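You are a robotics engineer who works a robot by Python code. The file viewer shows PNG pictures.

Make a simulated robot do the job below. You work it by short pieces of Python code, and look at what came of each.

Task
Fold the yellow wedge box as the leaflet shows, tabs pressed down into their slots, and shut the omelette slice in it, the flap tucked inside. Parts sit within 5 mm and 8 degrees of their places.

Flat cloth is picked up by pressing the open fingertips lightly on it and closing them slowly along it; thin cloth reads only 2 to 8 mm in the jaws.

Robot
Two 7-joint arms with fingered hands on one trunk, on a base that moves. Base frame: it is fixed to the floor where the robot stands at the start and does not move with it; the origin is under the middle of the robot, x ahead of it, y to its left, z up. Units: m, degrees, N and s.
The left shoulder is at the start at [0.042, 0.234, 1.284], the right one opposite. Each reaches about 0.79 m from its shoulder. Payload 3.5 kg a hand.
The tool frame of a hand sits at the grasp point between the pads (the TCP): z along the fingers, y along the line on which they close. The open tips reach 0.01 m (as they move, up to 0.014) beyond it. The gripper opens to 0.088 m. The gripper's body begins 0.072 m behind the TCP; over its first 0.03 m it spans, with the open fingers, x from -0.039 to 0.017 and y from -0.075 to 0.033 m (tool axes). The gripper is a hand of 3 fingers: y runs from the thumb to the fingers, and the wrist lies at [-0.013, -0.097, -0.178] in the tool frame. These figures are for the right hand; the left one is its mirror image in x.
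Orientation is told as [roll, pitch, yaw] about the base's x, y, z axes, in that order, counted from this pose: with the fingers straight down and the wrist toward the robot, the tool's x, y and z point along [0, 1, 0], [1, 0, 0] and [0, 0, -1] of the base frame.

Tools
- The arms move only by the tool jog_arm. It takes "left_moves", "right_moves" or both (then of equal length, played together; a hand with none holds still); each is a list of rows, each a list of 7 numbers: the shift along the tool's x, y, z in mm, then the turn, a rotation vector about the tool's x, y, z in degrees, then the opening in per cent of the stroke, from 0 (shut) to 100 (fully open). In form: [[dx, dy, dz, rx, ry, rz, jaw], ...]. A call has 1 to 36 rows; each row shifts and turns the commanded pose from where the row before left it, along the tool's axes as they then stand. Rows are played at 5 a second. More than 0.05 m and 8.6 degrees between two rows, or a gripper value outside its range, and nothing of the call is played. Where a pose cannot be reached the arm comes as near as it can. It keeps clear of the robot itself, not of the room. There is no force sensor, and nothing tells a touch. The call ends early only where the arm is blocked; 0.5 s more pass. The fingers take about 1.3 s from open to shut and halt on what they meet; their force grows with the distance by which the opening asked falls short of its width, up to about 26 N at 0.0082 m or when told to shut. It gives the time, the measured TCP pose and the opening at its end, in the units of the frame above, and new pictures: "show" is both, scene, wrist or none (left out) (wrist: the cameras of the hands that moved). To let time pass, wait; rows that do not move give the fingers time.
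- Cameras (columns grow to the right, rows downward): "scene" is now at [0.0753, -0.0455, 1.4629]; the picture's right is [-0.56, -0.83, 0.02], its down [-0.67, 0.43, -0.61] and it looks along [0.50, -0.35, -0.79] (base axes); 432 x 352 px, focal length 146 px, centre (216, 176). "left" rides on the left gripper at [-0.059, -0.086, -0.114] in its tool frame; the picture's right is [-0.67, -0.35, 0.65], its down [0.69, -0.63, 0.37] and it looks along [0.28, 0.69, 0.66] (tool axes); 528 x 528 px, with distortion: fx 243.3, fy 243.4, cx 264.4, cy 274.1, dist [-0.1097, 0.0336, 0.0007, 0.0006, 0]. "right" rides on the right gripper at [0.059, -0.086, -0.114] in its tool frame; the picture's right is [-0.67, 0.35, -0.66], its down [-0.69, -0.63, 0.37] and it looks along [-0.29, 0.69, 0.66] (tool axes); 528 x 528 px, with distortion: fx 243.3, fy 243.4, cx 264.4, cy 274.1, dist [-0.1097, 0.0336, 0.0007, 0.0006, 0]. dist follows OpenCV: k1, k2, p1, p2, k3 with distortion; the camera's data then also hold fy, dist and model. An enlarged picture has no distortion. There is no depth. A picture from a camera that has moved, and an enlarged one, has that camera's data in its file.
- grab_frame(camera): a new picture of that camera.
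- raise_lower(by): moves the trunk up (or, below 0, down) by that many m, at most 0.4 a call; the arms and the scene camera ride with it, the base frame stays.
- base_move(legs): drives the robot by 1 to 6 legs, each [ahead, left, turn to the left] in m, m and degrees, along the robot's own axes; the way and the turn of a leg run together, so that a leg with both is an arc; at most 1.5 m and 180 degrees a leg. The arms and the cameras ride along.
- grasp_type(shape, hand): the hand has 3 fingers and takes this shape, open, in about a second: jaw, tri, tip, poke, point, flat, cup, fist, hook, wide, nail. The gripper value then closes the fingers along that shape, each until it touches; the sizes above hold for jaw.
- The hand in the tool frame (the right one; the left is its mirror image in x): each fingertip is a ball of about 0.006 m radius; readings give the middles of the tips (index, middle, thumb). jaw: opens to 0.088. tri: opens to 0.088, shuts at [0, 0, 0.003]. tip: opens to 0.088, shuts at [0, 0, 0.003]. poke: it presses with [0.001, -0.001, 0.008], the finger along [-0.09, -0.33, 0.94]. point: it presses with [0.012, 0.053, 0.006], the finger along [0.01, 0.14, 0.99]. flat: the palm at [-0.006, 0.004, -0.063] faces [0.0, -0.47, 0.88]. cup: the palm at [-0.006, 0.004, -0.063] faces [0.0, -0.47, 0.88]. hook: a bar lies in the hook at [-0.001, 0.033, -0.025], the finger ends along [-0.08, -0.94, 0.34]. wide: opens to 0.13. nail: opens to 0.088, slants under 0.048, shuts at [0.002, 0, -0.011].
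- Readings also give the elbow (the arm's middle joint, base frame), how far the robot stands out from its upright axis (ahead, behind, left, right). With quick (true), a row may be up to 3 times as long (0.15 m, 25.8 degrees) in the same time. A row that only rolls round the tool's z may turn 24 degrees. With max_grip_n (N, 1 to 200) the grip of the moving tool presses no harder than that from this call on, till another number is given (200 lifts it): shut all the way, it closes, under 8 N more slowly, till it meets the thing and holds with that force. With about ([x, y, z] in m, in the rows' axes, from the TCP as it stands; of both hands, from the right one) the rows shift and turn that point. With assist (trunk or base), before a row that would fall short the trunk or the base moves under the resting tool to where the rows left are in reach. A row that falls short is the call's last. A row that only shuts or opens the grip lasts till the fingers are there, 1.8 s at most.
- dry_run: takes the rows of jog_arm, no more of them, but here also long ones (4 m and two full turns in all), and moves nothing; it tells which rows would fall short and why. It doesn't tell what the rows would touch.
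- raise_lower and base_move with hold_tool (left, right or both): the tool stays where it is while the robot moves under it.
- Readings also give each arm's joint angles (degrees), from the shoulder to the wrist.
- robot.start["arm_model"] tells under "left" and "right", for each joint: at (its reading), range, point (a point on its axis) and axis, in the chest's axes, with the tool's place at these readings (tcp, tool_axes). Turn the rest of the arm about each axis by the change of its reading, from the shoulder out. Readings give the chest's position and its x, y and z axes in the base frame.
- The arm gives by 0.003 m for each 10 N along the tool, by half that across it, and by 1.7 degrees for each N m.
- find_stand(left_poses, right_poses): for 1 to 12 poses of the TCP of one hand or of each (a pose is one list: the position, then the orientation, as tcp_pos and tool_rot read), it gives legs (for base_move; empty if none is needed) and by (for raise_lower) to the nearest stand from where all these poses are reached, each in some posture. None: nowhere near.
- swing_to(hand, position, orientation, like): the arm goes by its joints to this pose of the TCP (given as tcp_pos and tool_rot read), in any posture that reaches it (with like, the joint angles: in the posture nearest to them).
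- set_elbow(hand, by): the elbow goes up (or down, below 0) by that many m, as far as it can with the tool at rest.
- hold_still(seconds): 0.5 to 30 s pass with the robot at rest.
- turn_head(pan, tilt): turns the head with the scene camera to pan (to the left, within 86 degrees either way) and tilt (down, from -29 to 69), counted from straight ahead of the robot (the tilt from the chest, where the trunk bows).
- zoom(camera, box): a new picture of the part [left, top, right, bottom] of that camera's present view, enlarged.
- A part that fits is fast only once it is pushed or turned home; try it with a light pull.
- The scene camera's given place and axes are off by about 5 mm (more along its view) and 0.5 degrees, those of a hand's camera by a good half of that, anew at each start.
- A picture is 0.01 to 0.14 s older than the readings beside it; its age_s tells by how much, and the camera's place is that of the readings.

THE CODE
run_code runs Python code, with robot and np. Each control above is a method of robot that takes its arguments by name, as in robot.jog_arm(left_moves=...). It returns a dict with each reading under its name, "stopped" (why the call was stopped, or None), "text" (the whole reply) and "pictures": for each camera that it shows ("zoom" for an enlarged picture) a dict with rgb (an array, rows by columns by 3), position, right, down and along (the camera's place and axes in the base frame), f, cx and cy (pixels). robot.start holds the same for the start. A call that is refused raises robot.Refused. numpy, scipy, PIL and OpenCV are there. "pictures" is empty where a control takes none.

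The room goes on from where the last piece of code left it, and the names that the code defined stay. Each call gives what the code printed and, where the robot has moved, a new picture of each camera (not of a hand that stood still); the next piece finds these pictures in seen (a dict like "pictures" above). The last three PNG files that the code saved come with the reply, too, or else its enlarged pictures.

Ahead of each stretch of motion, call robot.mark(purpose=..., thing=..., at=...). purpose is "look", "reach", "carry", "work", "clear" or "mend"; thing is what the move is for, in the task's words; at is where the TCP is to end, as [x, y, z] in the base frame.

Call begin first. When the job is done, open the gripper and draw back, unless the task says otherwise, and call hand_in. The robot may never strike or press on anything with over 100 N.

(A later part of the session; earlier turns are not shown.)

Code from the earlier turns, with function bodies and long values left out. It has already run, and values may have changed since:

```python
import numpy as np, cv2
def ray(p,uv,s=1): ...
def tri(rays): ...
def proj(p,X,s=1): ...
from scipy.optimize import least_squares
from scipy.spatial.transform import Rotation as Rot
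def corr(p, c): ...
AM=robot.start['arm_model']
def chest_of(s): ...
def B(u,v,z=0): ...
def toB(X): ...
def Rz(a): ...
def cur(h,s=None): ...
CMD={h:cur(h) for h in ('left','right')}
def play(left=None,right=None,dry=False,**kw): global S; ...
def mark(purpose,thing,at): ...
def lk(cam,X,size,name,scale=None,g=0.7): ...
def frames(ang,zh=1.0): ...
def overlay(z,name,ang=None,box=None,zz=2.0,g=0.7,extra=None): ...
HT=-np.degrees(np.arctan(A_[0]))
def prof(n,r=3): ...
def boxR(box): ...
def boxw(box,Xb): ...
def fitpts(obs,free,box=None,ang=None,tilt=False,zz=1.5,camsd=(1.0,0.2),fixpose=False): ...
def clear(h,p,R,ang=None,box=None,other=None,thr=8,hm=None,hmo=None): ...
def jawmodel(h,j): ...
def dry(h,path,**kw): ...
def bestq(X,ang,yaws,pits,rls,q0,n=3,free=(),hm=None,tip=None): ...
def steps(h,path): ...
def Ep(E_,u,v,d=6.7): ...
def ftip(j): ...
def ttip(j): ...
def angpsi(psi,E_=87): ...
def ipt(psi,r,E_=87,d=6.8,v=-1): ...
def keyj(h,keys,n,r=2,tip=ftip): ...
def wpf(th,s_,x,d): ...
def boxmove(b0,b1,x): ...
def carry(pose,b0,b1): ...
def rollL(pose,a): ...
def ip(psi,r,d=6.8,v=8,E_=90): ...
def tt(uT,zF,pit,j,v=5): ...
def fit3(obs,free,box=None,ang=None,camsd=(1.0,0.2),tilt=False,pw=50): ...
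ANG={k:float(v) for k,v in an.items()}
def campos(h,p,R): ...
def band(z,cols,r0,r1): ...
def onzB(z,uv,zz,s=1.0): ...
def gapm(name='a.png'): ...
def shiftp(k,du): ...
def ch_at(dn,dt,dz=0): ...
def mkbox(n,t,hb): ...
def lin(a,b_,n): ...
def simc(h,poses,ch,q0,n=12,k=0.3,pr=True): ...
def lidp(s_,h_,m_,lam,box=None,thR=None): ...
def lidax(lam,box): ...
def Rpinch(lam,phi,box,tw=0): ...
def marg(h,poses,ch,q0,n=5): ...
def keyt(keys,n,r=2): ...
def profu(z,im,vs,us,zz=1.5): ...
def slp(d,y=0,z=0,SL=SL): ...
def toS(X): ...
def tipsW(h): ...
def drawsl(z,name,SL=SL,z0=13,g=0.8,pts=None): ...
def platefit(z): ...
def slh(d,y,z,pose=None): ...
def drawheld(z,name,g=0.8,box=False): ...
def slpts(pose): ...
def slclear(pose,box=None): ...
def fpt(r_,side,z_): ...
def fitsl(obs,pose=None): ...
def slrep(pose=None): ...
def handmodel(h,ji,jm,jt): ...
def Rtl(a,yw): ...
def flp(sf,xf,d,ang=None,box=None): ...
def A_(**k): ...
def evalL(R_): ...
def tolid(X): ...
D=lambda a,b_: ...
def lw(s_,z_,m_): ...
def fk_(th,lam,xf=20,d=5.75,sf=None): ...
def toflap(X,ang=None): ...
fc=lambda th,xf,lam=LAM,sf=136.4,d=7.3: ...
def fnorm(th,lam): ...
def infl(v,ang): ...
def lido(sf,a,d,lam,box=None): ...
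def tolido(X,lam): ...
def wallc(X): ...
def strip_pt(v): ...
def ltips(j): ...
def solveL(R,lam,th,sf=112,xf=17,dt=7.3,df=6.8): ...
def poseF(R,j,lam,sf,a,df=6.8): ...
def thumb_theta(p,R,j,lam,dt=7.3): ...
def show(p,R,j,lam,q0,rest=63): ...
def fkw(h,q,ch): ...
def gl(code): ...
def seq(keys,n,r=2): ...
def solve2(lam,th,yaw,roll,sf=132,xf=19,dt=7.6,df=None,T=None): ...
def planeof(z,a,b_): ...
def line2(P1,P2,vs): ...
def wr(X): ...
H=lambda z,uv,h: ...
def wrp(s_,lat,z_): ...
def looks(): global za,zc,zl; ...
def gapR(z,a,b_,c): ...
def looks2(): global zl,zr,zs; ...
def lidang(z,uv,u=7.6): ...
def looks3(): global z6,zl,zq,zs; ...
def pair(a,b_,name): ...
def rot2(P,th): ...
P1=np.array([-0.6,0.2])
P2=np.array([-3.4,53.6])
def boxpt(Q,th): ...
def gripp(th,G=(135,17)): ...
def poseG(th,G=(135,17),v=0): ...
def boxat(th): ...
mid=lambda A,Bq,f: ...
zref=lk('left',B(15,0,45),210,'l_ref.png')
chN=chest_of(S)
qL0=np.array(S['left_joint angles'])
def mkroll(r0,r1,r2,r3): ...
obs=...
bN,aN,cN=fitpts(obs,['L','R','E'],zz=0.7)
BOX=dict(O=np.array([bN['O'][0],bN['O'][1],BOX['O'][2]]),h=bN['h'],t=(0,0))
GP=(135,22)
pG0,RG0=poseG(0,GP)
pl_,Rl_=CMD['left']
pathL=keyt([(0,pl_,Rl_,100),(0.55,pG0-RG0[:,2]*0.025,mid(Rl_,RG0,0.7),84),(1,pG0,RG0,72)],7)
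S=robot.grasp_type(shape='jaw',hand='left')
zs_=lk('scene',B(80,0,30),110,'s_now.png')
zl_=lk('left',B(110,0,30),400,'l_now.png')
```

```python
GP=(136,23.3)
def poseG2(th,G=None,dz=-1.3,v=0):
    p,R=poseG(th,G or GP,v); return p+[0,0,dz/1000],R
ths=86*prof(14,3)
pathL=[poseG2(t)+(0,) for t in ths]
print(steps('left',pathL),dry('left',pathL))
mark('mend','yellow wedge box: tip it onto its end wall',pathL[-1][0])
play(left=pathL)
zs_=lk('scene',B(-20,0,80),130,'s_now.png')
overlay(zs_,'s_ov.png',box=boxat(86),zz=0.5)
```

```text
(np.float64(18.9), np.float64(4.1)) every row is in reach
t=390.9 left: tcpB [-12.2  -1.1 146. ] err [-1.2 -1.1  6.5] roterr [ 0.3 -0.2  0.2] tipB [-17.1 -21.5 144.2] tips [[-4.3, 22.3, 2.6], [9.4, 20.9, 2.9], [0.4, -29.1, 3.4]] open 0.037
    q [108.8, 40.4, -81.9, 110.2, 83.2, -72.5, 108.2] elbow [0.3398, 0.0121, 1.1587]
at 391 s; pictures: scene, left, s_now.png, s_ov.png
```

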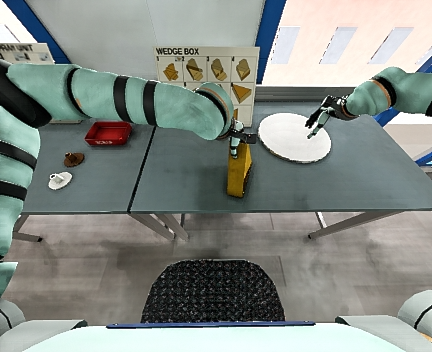

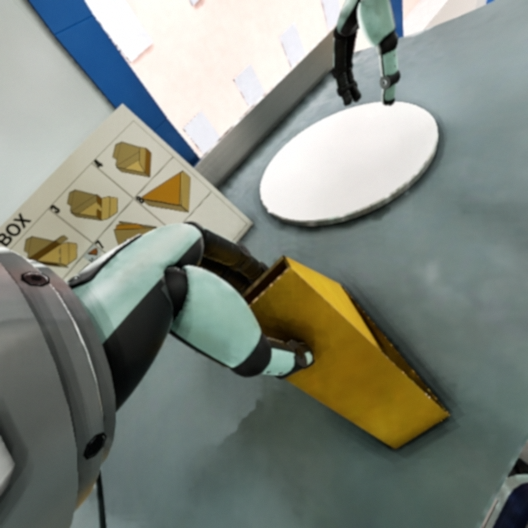

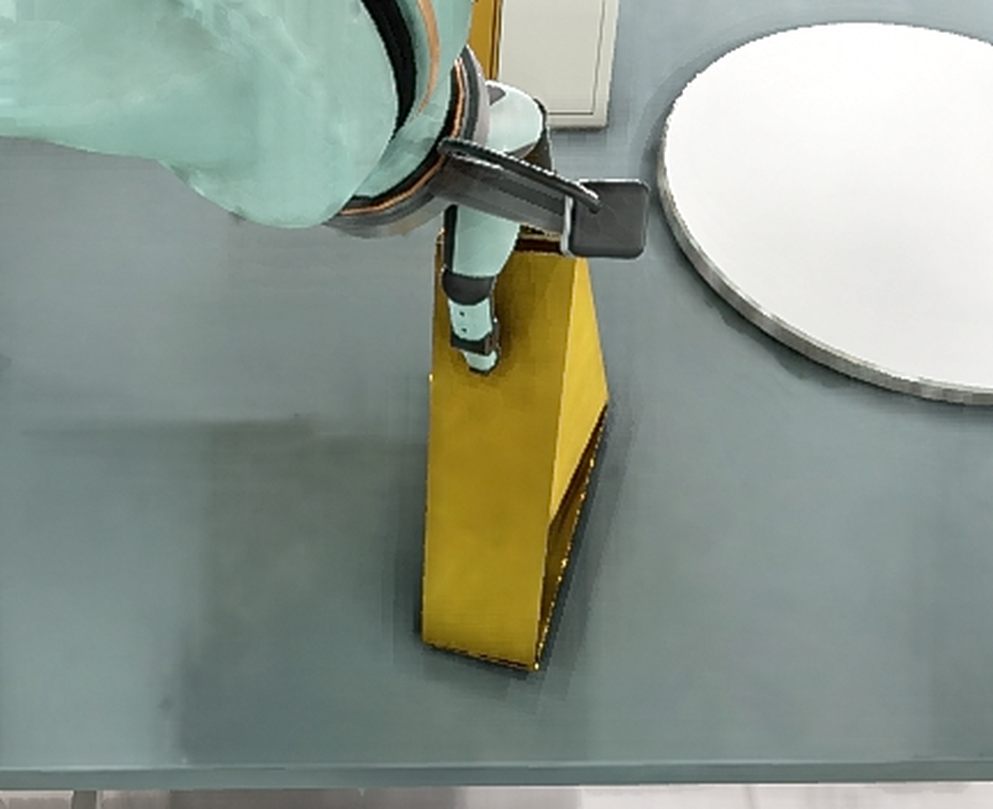

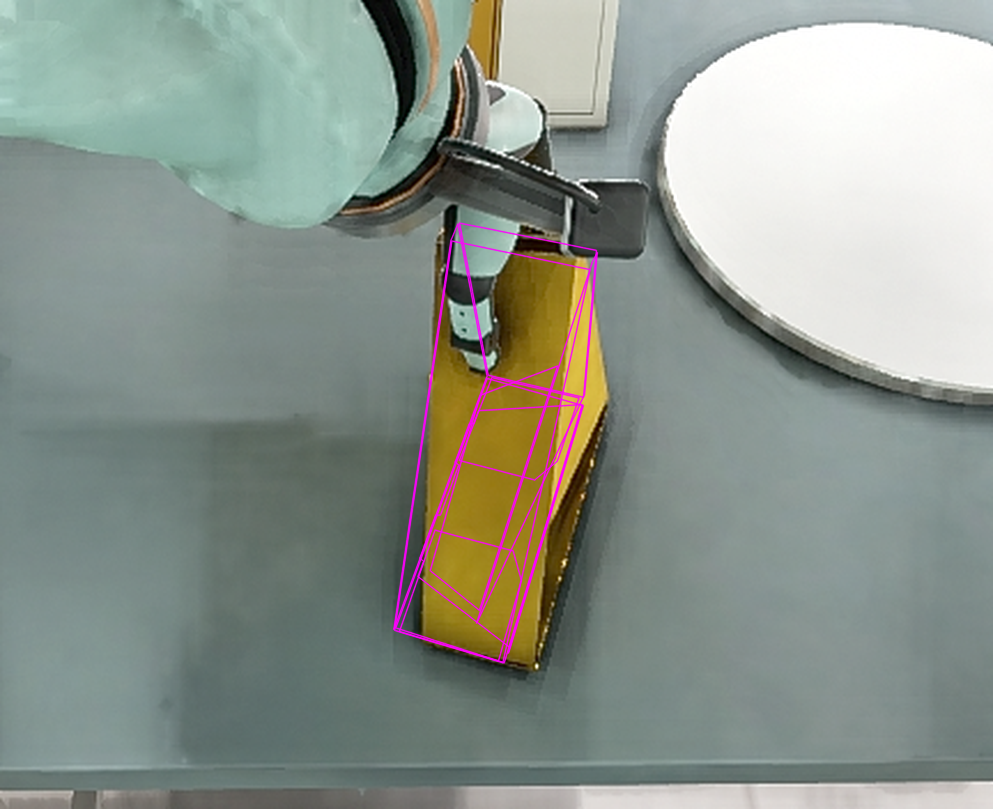

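```python
zl_=lk('left',B(-35,10,90),300,'l_now.png')
print([toB(X).round(1) for X in tipsW('left')])
```

```text
[array([-16.9, -23.5, 144.4]), array([ -3.6, -22. , 141.1]), array([-12.7,  27.9, 142.6])]
at 391 s; pictures: l_now.png
```

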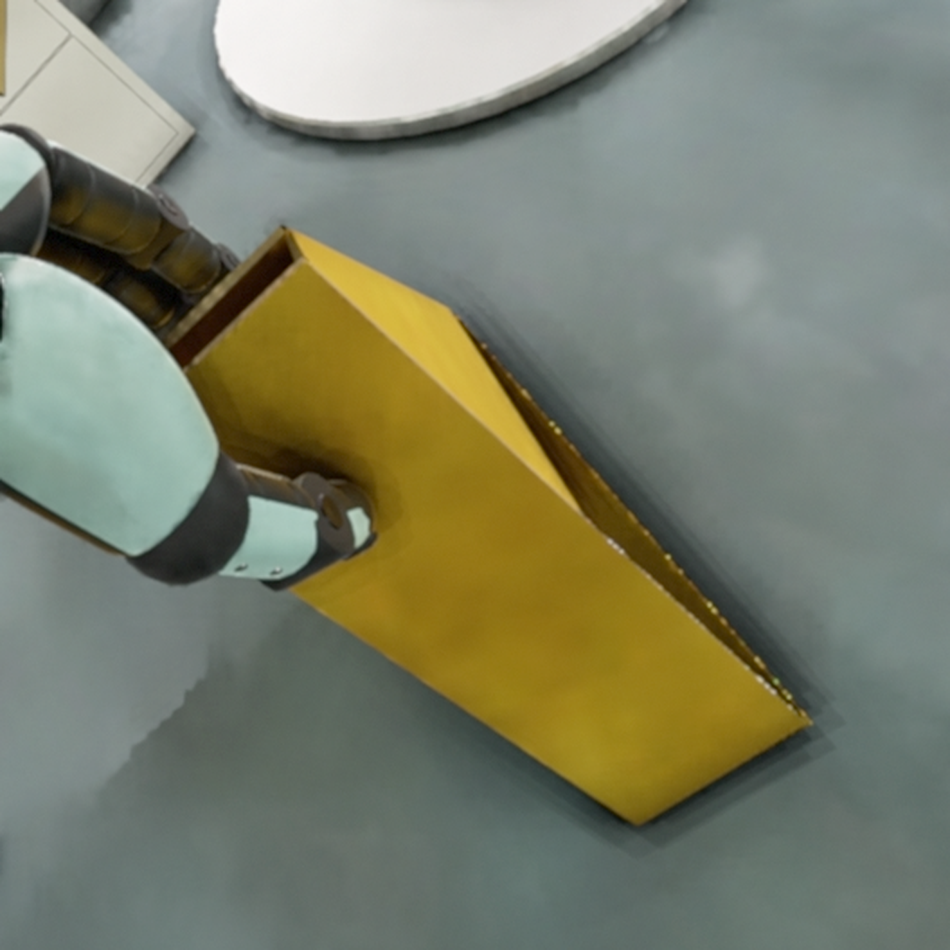

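```python
def fitroll(obs,th0,u0=0,ang=None,zz=0.5,camsd=(1.0,0.2)):
    """box rolled about v (th), free position, heading and skew; resting height free"""
    ang=ang or ANG; F=frames(ang); views=[]
    for o in obs:
        if not any(o[0] is v for v in views): views.append(o[0])
    b0=boxat(th0)
    def mk(x):
        Rb=Rz(BOX['h']+x[3])@Rot.from_euler('x',x[5],degrees=True).as_matrix()@Rot.from_euler('y',-(th0+x[4]),degrees=True).as_matrix()
        return b0['O']+boxR(BOX)@x[:3]/1000,Rb
    def res(x):
        O_,Rb=mk(x); G=x[6:].reshape(-1,6); cams=[corr(z,np.r_[g_[:3]/1000,np.radians(g_[3:])]) for z,g_ in zip(views,G)]; r=[]
        for z,uv,k,q in obs:
            c_=cams[[i for i,v in enumerate(views) if v is z][0]]; X=O_+Rb@(F[k][0]@np.r_[q,zz]+F[k][1])/1000
            r.append((proj(c_,X,z['s'])[0]-uv)/z['s']/c_['f']*((X-c_['position'])@c_['along'])/0.001)
        r+=[(G[:,:3]/camsd[0]).ravel(),(G[:,3:]/camsd[1]).ravel(),x[:6]/50]
        return np.concatenate(r)
    x0=np.zeros(6+6*len(views)); x0[0]=u0
    s=least_squares(res,x0,loss='soft_l1'); O_,Rb=mk(s.x)
    print('O',toB(O_).round(1),'dh',s.x[3].round(1),'th',(th0+s.x[4]).round(1),'skew',s.x[5].round(1),'res',np.linalg.norm(s.fun[:2*len(obs)].reshape(-1,2),axis=1).round(1))
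    print('tips in box',[(Rb.T@(X-O_)*1000).round(1) for X in tipsW('left')])
    print('corners z',[toB(O_+Rb@np.array(c)/1000).round(1) for c in ((P1[0],80,P1[1]),(P1[0],-80,P1[1]),(P2[0],80,P2[1]),(P2[0],-80,P2[1]))])
    return O_,Rb,s.x
obs=[(zs_,(423,643),'L',(0,81.2)),(zs_,(535,668),'L',(21,129)),(zs_,(574,259),'L',(195,52.4)),(zs_,(609,402),'E',(-52.7,-79.7)),
     (zl_,(640,826),'L',(0,81.2)),(zl_,(804,720),'L',(21,129)),(zl_,(301,259),'L',(195,52.4)),(zl_,(283,227),'R',(195,-52.4))]
Of,Rf,xf_=fitroll(obs,80,-14,A_(L=90.5,R=92))
```

```text
O [-14.4   2.4   5.5] dh 0.8 th 79.7 skew -0.8 res [0.2 0.1 0.5 0.4 1.  1.5 0.1 0.6]
tips in box [array([135.8, -27.7,  27.6]), array([134.9, -26.4,  13.9]), array([135.6,  23.6,  22.5])]
corners z [array([-15.8,  82.4,   3.9]), array([-13.6, -77.6,   6.1]), array([-68.9,  81.8,  10.7]), array([-66.7, -78.2,  12.9])]
at 391 s; pictures: none, as the robot has not moved
```

```python
print(S['text'])
g_=robot.grab_frame(camera='left'); print({k:v for k,v in g_.items() if k not in ('pictures','text')})
pc=np.array(g_['pictures']['left']['position']); p,R=cur('left'); print(toB(pc),toB(p+R@np.array([-0.059,-0.086,-0.114])))
print(toB(CMD['left'][0]))
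```

```text
time: 390.9
left_tcp_pos: [0.3597, -0.3679, 0.9466]
left_tool_rot: [-12.8, 0.0, -32.0]
left_opening: 0.037
left_shape: jaw
left_fingertips: [[-0.0043, 0.0223, 0.0026], [0.0094, 0.0209, 0.0029], [0.0004, -0.0291, 0.0034]]
left_joint angles: [108.8, 40.4, -81.9, 110.2, 83.2, -72.5, 108.2]
left_elbow: [0.3398, 0.0121, 1.1587]
right_tcp_pos: [0.4076, -0.6493, 0.9277]
right_tool_rot: [12.3, 5.1, -29.3]
right_opening: 0.0545
right_shape: jaw
right_fingertips: [[0.0042, 0.032, 0.003], [-0.0091, 0.0322, 0.0027], [0.0004, -0.0329, 0.0033]]
right_joint angles: [122.3, 84.5, -121.8, 100.7, -106.9, 45.9, -124.7]
right_elbow: [0.0478, -0.7041, 1.2117]
left joints allow a turn about the tool's z of: [140.0, -90.0]
trunk travel left (down, up): [-0.17, 0.285]
robot x, y, heading: [-0.1008, -0.1934, -12.0]
stands out: [0.646, 0.243, 0.347, 0.547]
chest position: [-0.0615, -0.2035, 1.0859]
chest axes: [[0.955, -0.2012, -0.2179], [0.2064, 0.9785, 0.0009], [0.213, -0.0458, 0.976]]
head pan, tilt: [0.1, 45.0]
{'stopped': None, 'taken': ''}
[-43.82  85.53 270.61] [-44.74  84.75 270.24]
[-11.06  -0.   139.53]
at 391 s; pictures: none, as the robot has not moved
```

```python
Xt=tipsW('left')[2]
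print(proj(zl_,Xt,zl_['s']),proj(zs_,Xt,zs_['s']))
for a_,b_ in [((423,643),(640,826)),((535,668),(804,720)),((574,259),(301,259)),((609,402),(455,312))]:
    X,e=tri([ray(zs_,a_,zs_['s']),ray(zl_,b_,zl_['s'])]); print(toB(X).round(1),e)
za=lk('scene',B(-40,80,5),40,'a.png'); zb=lk('left',B(-40,80,5),110,'b.png'); zc=lk('scene',Xt,50,'c.png')
```

```text
[[339.66 515.83]] [[484.98 357.1 ]]
[-16.4  84.4   3. ] [np.float64(0.2), np.float64(0.2)]
[-67.9  81.9   9. ] [np.float64(0.1), np.float64(0.1)]
[-34.9  -1.4 174.7] [np.float64(0.4), np.float64(0.4)]
[-66.8 -70.6  19.5] [np.float64(0.1), np.float64(0.1)]
at 391 s; pictures: a.png, b.png, c.png
```

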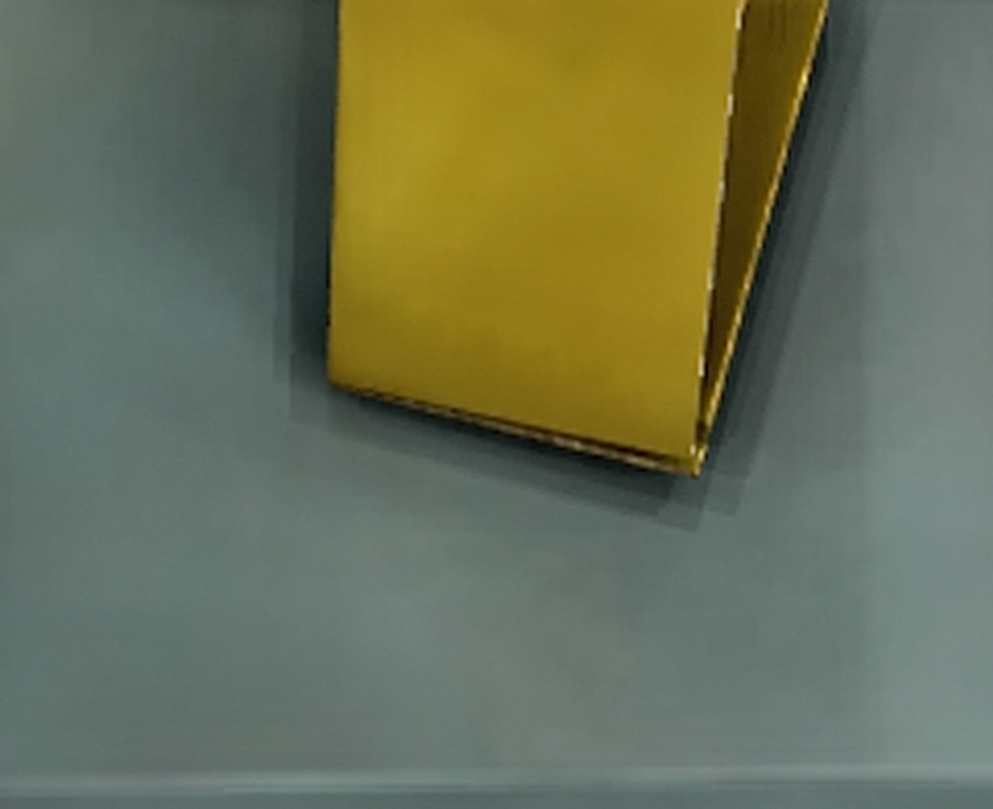

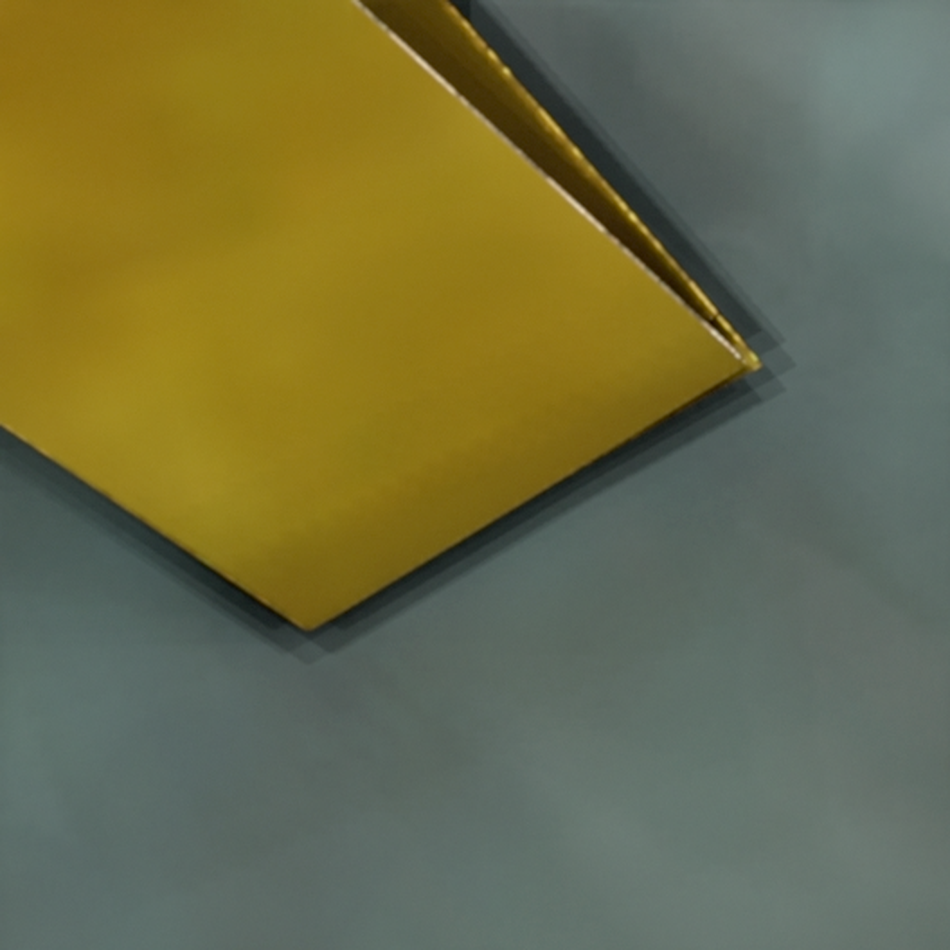

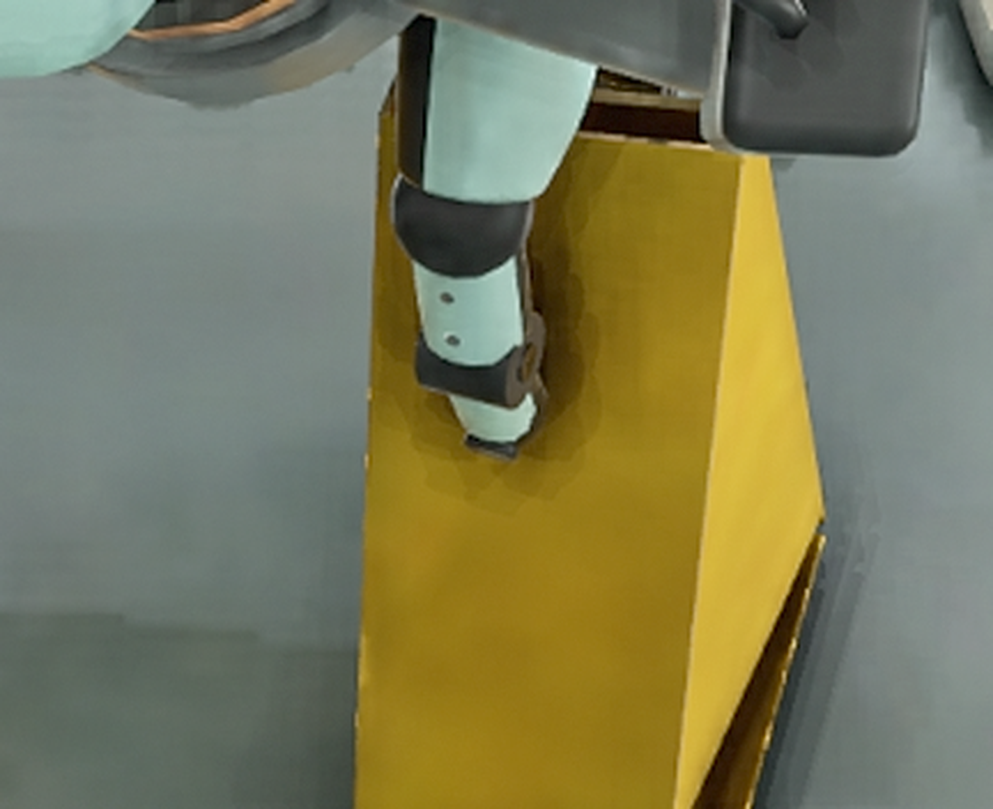

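```python
def onwallL(z,uv,off):
    F=frames(A_(L=90.5))['L']; n_=Rf@F[0]@np.array([0,0,-1.]); X0=Of+Rf@(F[0]@np.array([0,81.2,0])+F[1])/1000+n_*off/1000
    o,d=ray(z,uv,z['s']); X=o+d*((X0-o)@n_)/(d@n_); return (Rf.T@(X-Of)*1000).round(1)
print('apex top corner',onwallL(zc,(742,157),0),'apex edge',onwallL(zc,(600,139),0))
for off in (3,6): print(off,'thumb scene',onwallL(zc,(497,408),off),'thumb left',onwallL(zl_,(345,517),off))
print('left apex corner',onwallL(zl_,(301,259),0), proj(zc,Xt,zc['s']))
print(chN[0],chest_of(S)[0])
pf,Rf_=fkw('left',S['left_joint angles'],chest_of(S)); print(toB(pf))
```

```text
apex top corner [173.4   5.5  53.5] apex edge [173.8   5.4  33.6]
3 thumb scene [137.1  25.   21.8] thumb left [136.9  25.1  23.9]
6 thumb scene [139.6  27.2  22.5] thumb left [140.6  26.7  25.3]
left apex corner [174.6   4.9  53.4] [[504.54 408.59]]
[-0.06 -0.2   1.09] [-0.06 -0.2   1.09]
[-10.53  -1.14 146.36]
at 391 s; pictures: none, as the robot has not moved
```

```python
BOXstart=dict(BOX)
BOX=dict(O=B(-15,0,0),h=BOX['h'],t=(0,0))
GP=(141,25)
pm_,Rm_=poseG(79.7,GP); off_=toB(cur('left')[0])-toB(pm_); print('offset',off_.round(1), toB(pm_).round(1))
def poseG2(th,dz,du=0,v=0):
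    p,R=poseG(th,GP,v); return p+(B(du,0,dz)-B(0,0,0)),R
ths=80+(135-80)*prof(10,2)
pathL=[poseG2(t,off_[2]-1.5,off_[0])+(0,) for t in ths]
print([toB(p[0]).round(1) for p in pathL], toB(CMD['left'][0]))
print(steps('left',pathL),dry('left',pathL))
```

```text
offset [-0.3 -1.1 -0.5] [  3.1   0.  146.5]
[array([ -3.6,  -0. , 144.5]), array([-14.8,  -0. , 143.7]), array([-31.9,  -0. , 147.3]), array([-49.2,  -0. , 148.9]), array([-66.7,  -0. , 148.4]), array([-83.9,  -0. , 145.9]), array([-100.8,   -0. ,  141.4]), array([-117. ,   -0. ,  134.9]), array([-127.3,   -0. ,  129.5]), array([-132.3,    0. ,  126.6])] [  3.94  -0.   139.53]
(np.float64(17.5), np.float64(0.3)) every row is in reach
at 391 s; pictures: scene
```

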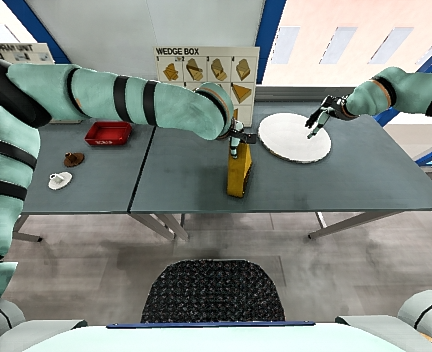

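```python
mark('mend','yellow wedge box: roll it over onto its lid',pathL[-1][0])
play(left=pathL)
zs_=lk('scene',B(-110,0,60),130,'s_now.png')
overlay(zs_,'s_ov.png',box=boxat(135),zz=0.5)
zl_=lk('left',B(-100,10,60),330,'l_now.png')
```

```text
t=393.2 left: tcpB [-134.2    0.2  128. ] err [-1.8  0.2  1.4] roterr [ 0.3 -0.3 -0. ] tipB [-140.2  -16.5  125.6] tips [[-5.1, 18.7, 3.6], [9.2, 21.4, 4.3], [-0.2, -26.7, 2.1]] open 0.0338
    q [113.4, 17.1, -82.7, 96.3, 81.4, -76.2, 120.1] elbow [0.3193, -0.1074, 1.1462]
at 393 s; pictures: scene, left, s_now.png, s_ov.png, l_now.png
```

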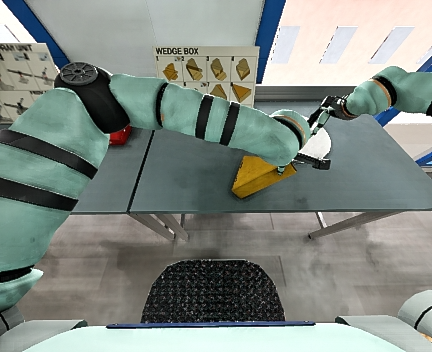

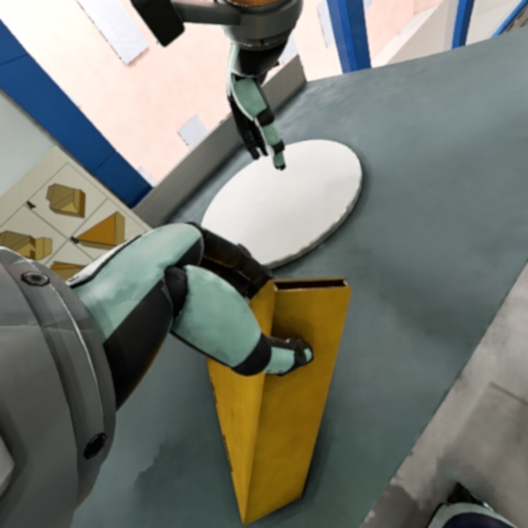

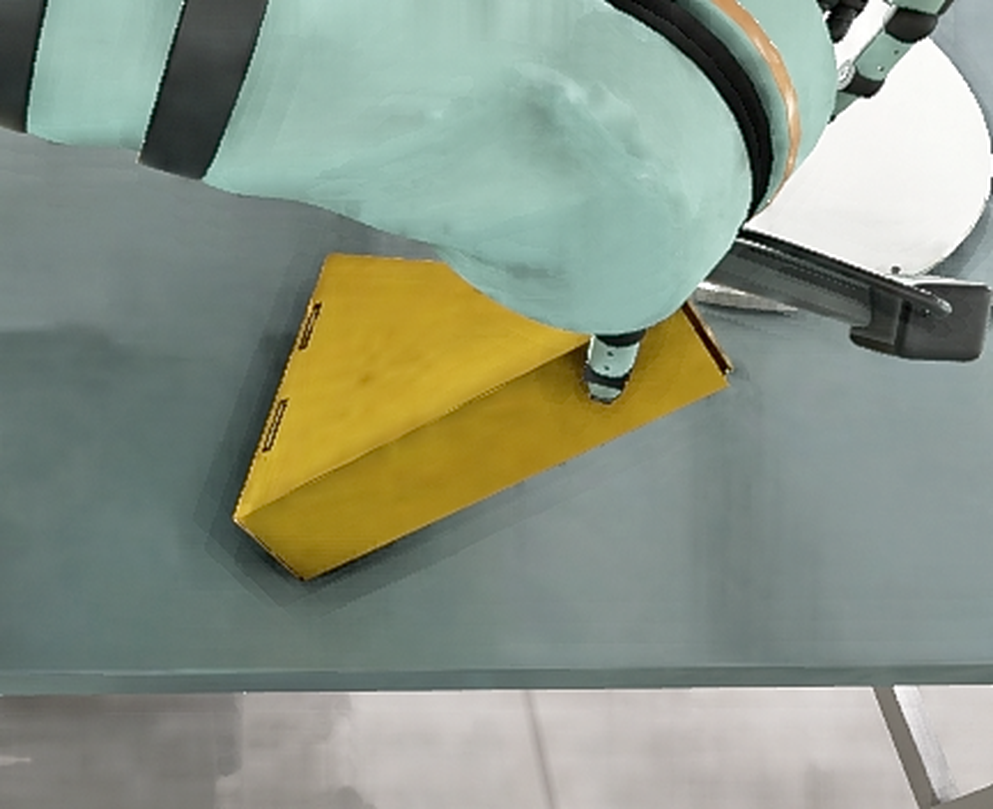

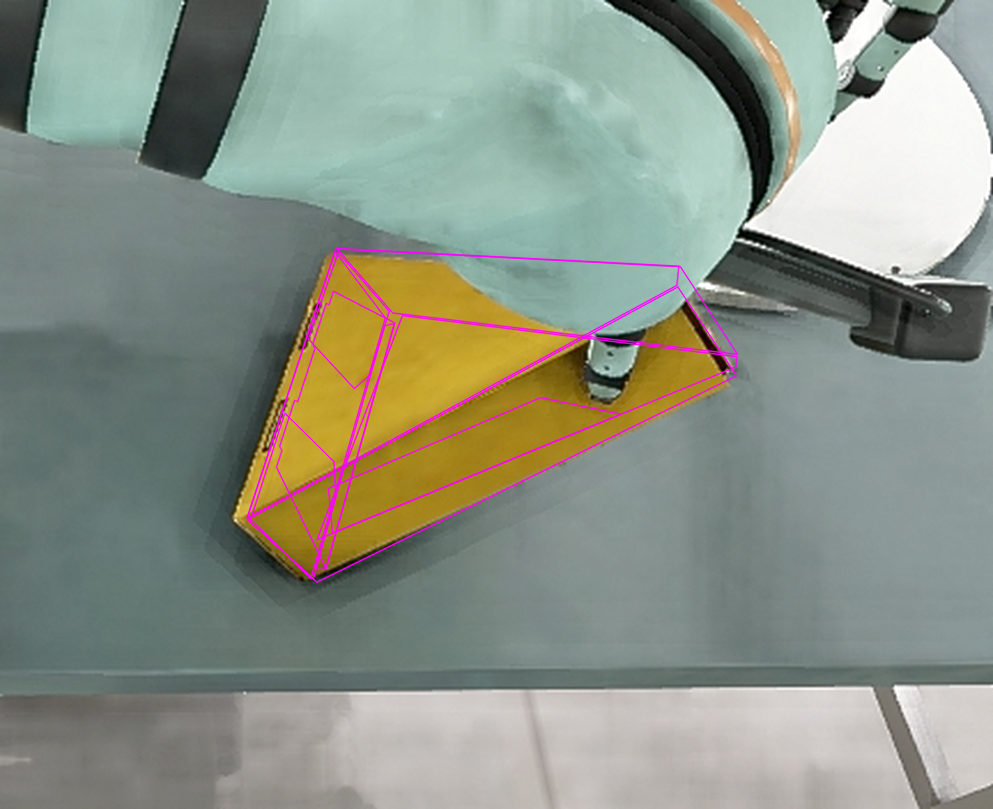

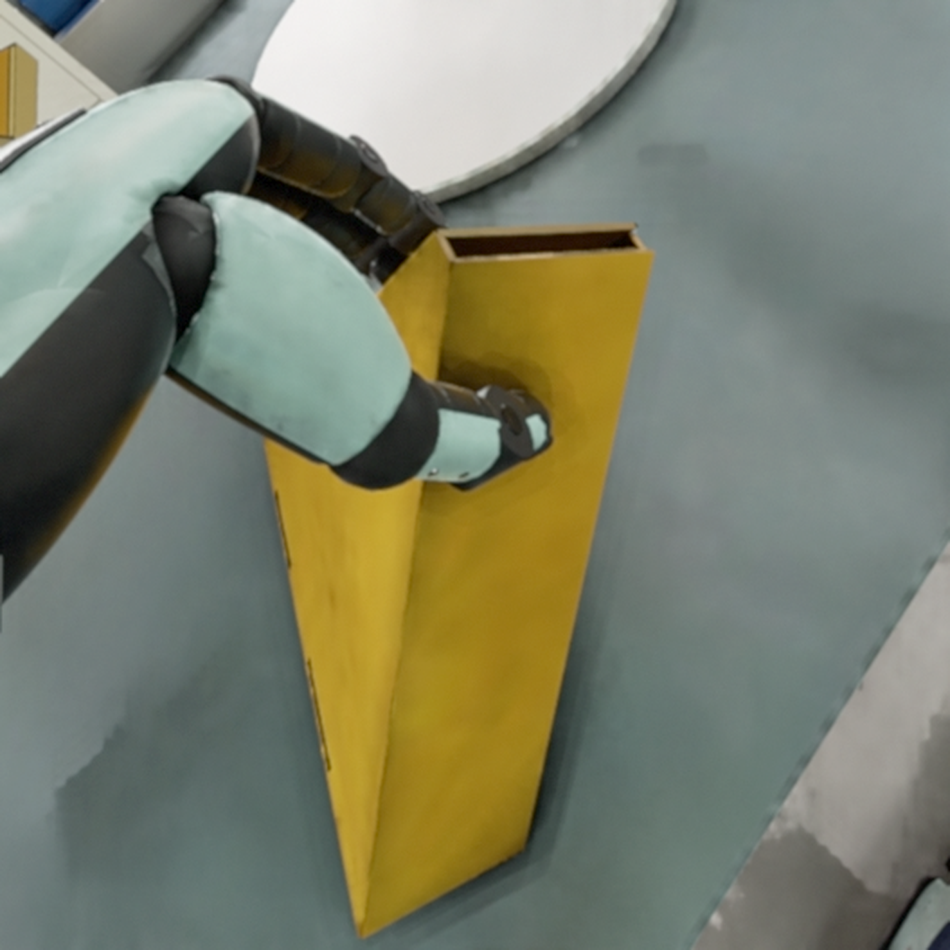

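```python
obs=[(zs_,(238,521),'L',(0,81.2)),(zs_,(306,580),'L',(21,129)),(zs_,(727,386),'L',(195,52.4)),(zs_,(329,254),'floor',(0,-81.2)),
     (zl_,(364,938),'L',(0,81.2)),(zl_,(526,845),'L',(21,129)),(zl_,(653,252),'L',(195,52.4)),(zl_,(637,224),'R',(195,-52.4)),(zl_,(451,262),'L',(174,4.6))]
Of,Rf,xf_=fitroll(obs,135,0,A_(L=90.5,R=91))
for off in (6,): print(off,'thumb left',onwallL(zl_,(522,422),off))
ztab=lk('scene',Of+Rf@np.array([0.005,0,0]),45,'tab.png')
```

```text
O [-17.6   1.5  39.2] dh -0.6 th 136.4 skew 0.0 res [0.3 1.2 0.4 1.6 0.5 0.9 0.3 1.7 0.4]
tips in box [array([148.2, -21.1,  21.7]), array([135.4, -23.7,  15.3]), array([144.9,  24.3,  18.3])]
corners z [array([-16.5,  81.5,  38.7]), array([-18.1, -78.5,  38.6]), array([-51.3,  81.9,  -1.8]), array([-52.9, -78.1,  -2. ])]
6 thumb left [145.5  24.6  19.4]
at 393 s; pictures: tab.png
```

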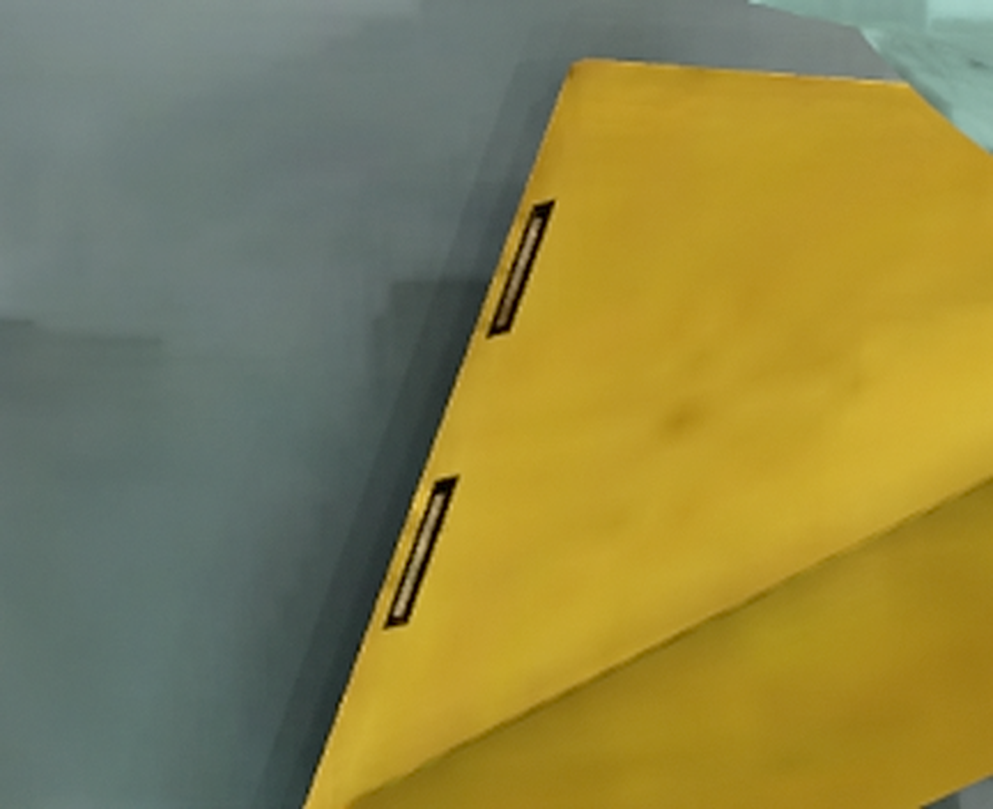

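```python
GP=(145,23)
pm_,_=poseG(136.4,GP); off_=toB(cur('left')[0])-toB(pm_); print('offset',off_.round(1))
ths=136.4+(173-136.4)*prof(8,2)
pathL=[poseG2(t,-1.5,2)+(0,) for t in ths]
pathL+=[pathL[-1][:2]+(62,)]
print([toB(p[0]).round(1) for p in pathL])
d_=dry('left',pathL); print(steps('left',pathL),d_)
if d_.startswith('every'):
    mark('mend','yellow wedge box: lay it on its lid',pathL[-1][0])
    play(left=pathL)
    zs_=lk('scene',B(-130,0,40),130,'s_now.png')
    overlay(zs_,'s_ov.png',box=boxat(180),zz=0.5)
    zl_=lk('left',B(-160,10,30),400,'l_now.png')
```

```text
offset [ 2.5  0.2 -2.8]
[array([-139.1,    0. ,  126.3]), array([-147.8,    0. ,  119.9]), array([-159.9,    0. ,  109.1]), array([-170.9,    0. ,   97.1]), array([-180.4,    0. ,   84. ]), array([-188.6,    0. ,   70. ]), array([-193.2,   -0. ,   60.3]), array([-195.2,    0. ,   55.3]), array([-195.2,    0. ,   55.3])]
(np.float64(16.2), np.float64(3.1)) every row is in reach
t=397.4 left: tcpB [-195.    -0.2   55.2] err [ 0.3 -0.2 -0.1] roterr [ 0.1  0.2 -0.1] tipB [-199.7  -31.5   51.2] tips [[-4.8, 33.3, 3.2], [8.8, 32.8, 3.4], [-0.6, -34.4, 1.9]] open 0.0534
    q [103.9, -9.7, -77.5, 69.6, 78.2, -100.0, 112.8] elbow [0.2472, -0.208, 1.0642]
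at 397 s; pictures: scene, left, s_now.png, s_ov.png, l_now.png
```

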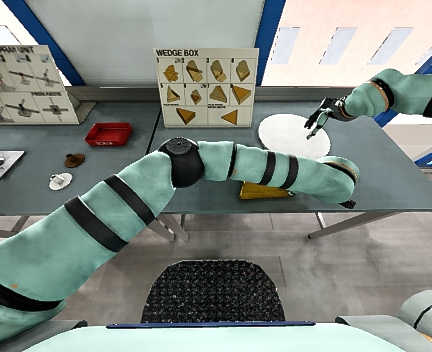

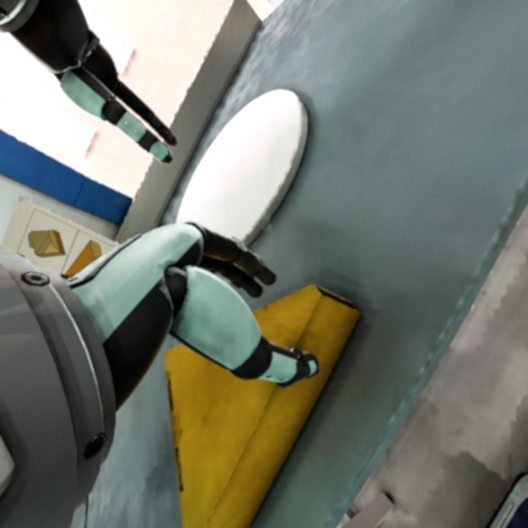

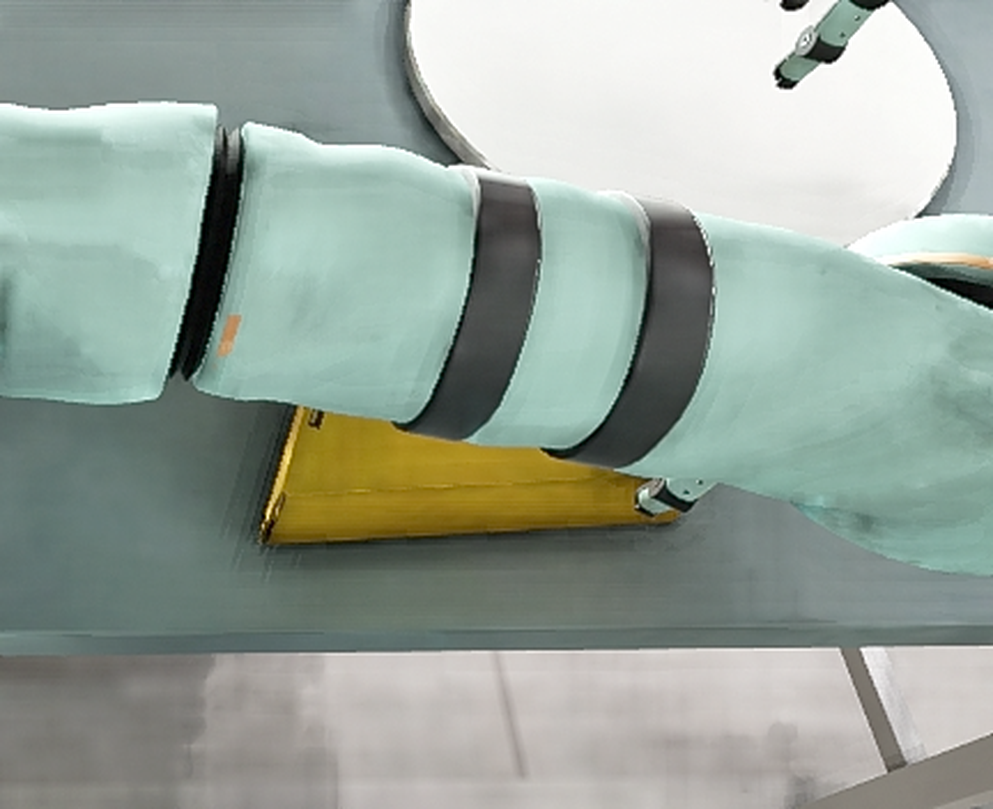

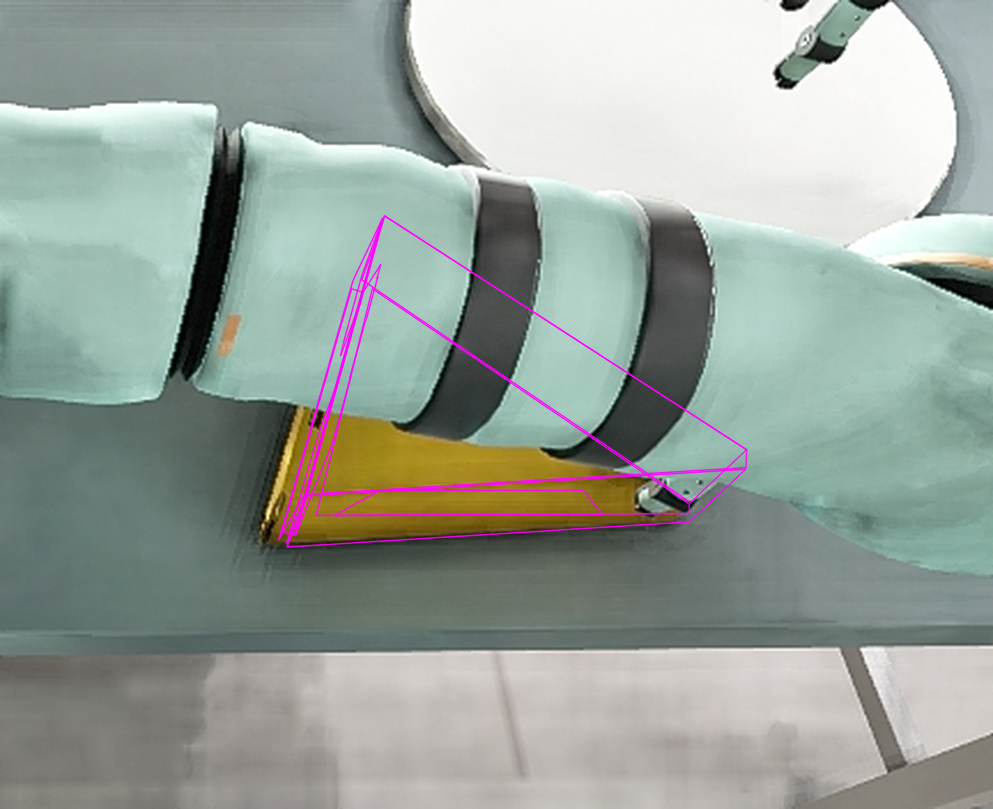

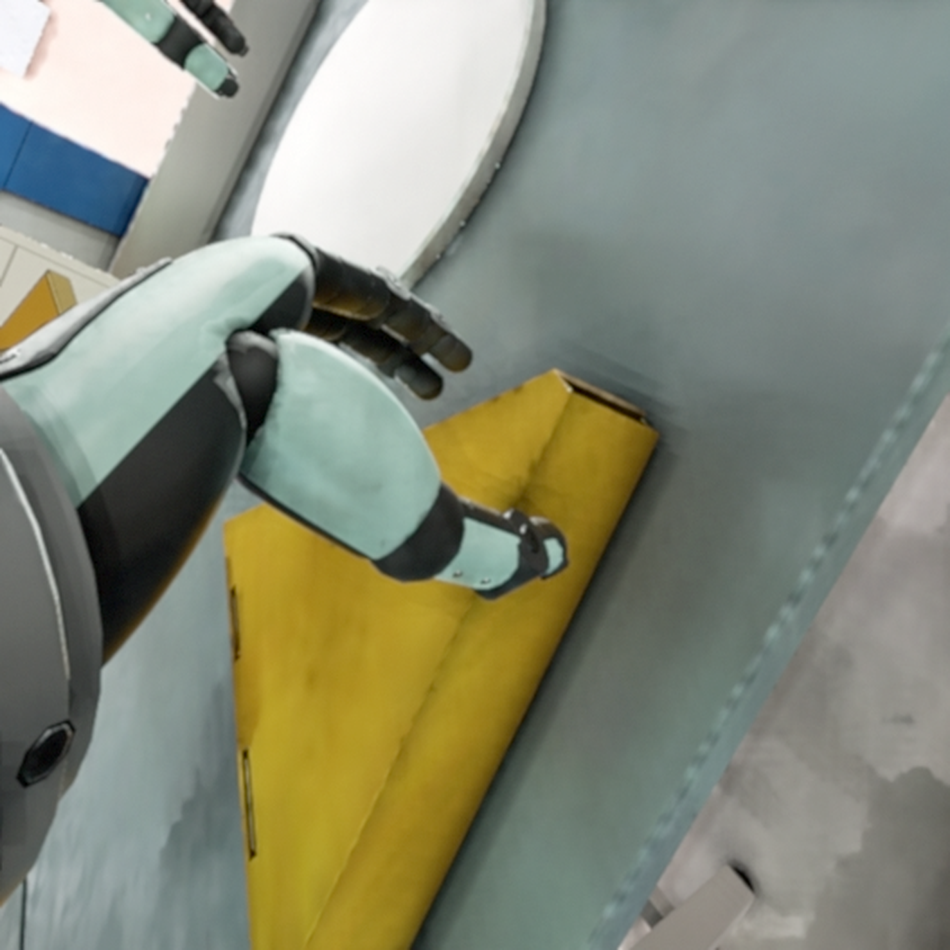

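```python
obs=[(zs_,(283,494),'L',(0,81.2)),(zs_,(268,545),'L',(21,129)),
     (zl_,(659,434),'L',(195,52.4)),(zl_,(571,391),'L',(174,4.6)),(zl_,(555,369),'R',(174,-4.6)),(zl_,(224,524),'floor',(0,-81.2)),(zl_,(646,412),'R',(195,-52.4))]
Of,Rf,xf_=fitroll(obs,180,8,A_(L=90,R=90))
za=lk('left',Of+Rf@np.array([0.174,0,0.027]),90,'a.png',g=0.5)
zb=lk('scene',Of+Rf@np.array([0.01,0.078,0.035]),36,'b.png',g=0.6)
```

```text
O [-49.6   5.9  53.9] dh 0.7 th 180.2 skew 0.0 res [1.1 0.6 0.9 0.6 0.9 0.6 1.3]
tips in box [array([150.4, -37.7,   1.9]), array([136.9, -37.3,   1.1]), array([145.4,  30. ,   0.1])]
corners z [array([-50. ,  85.9,  53.7]), array([-48.1, -74. ,  53.7]), array([-47. ,  86. ,   0.3]), array([-45.1, -74. ,   0.3])]
at 397 s; pictures: a.png, b.png
```

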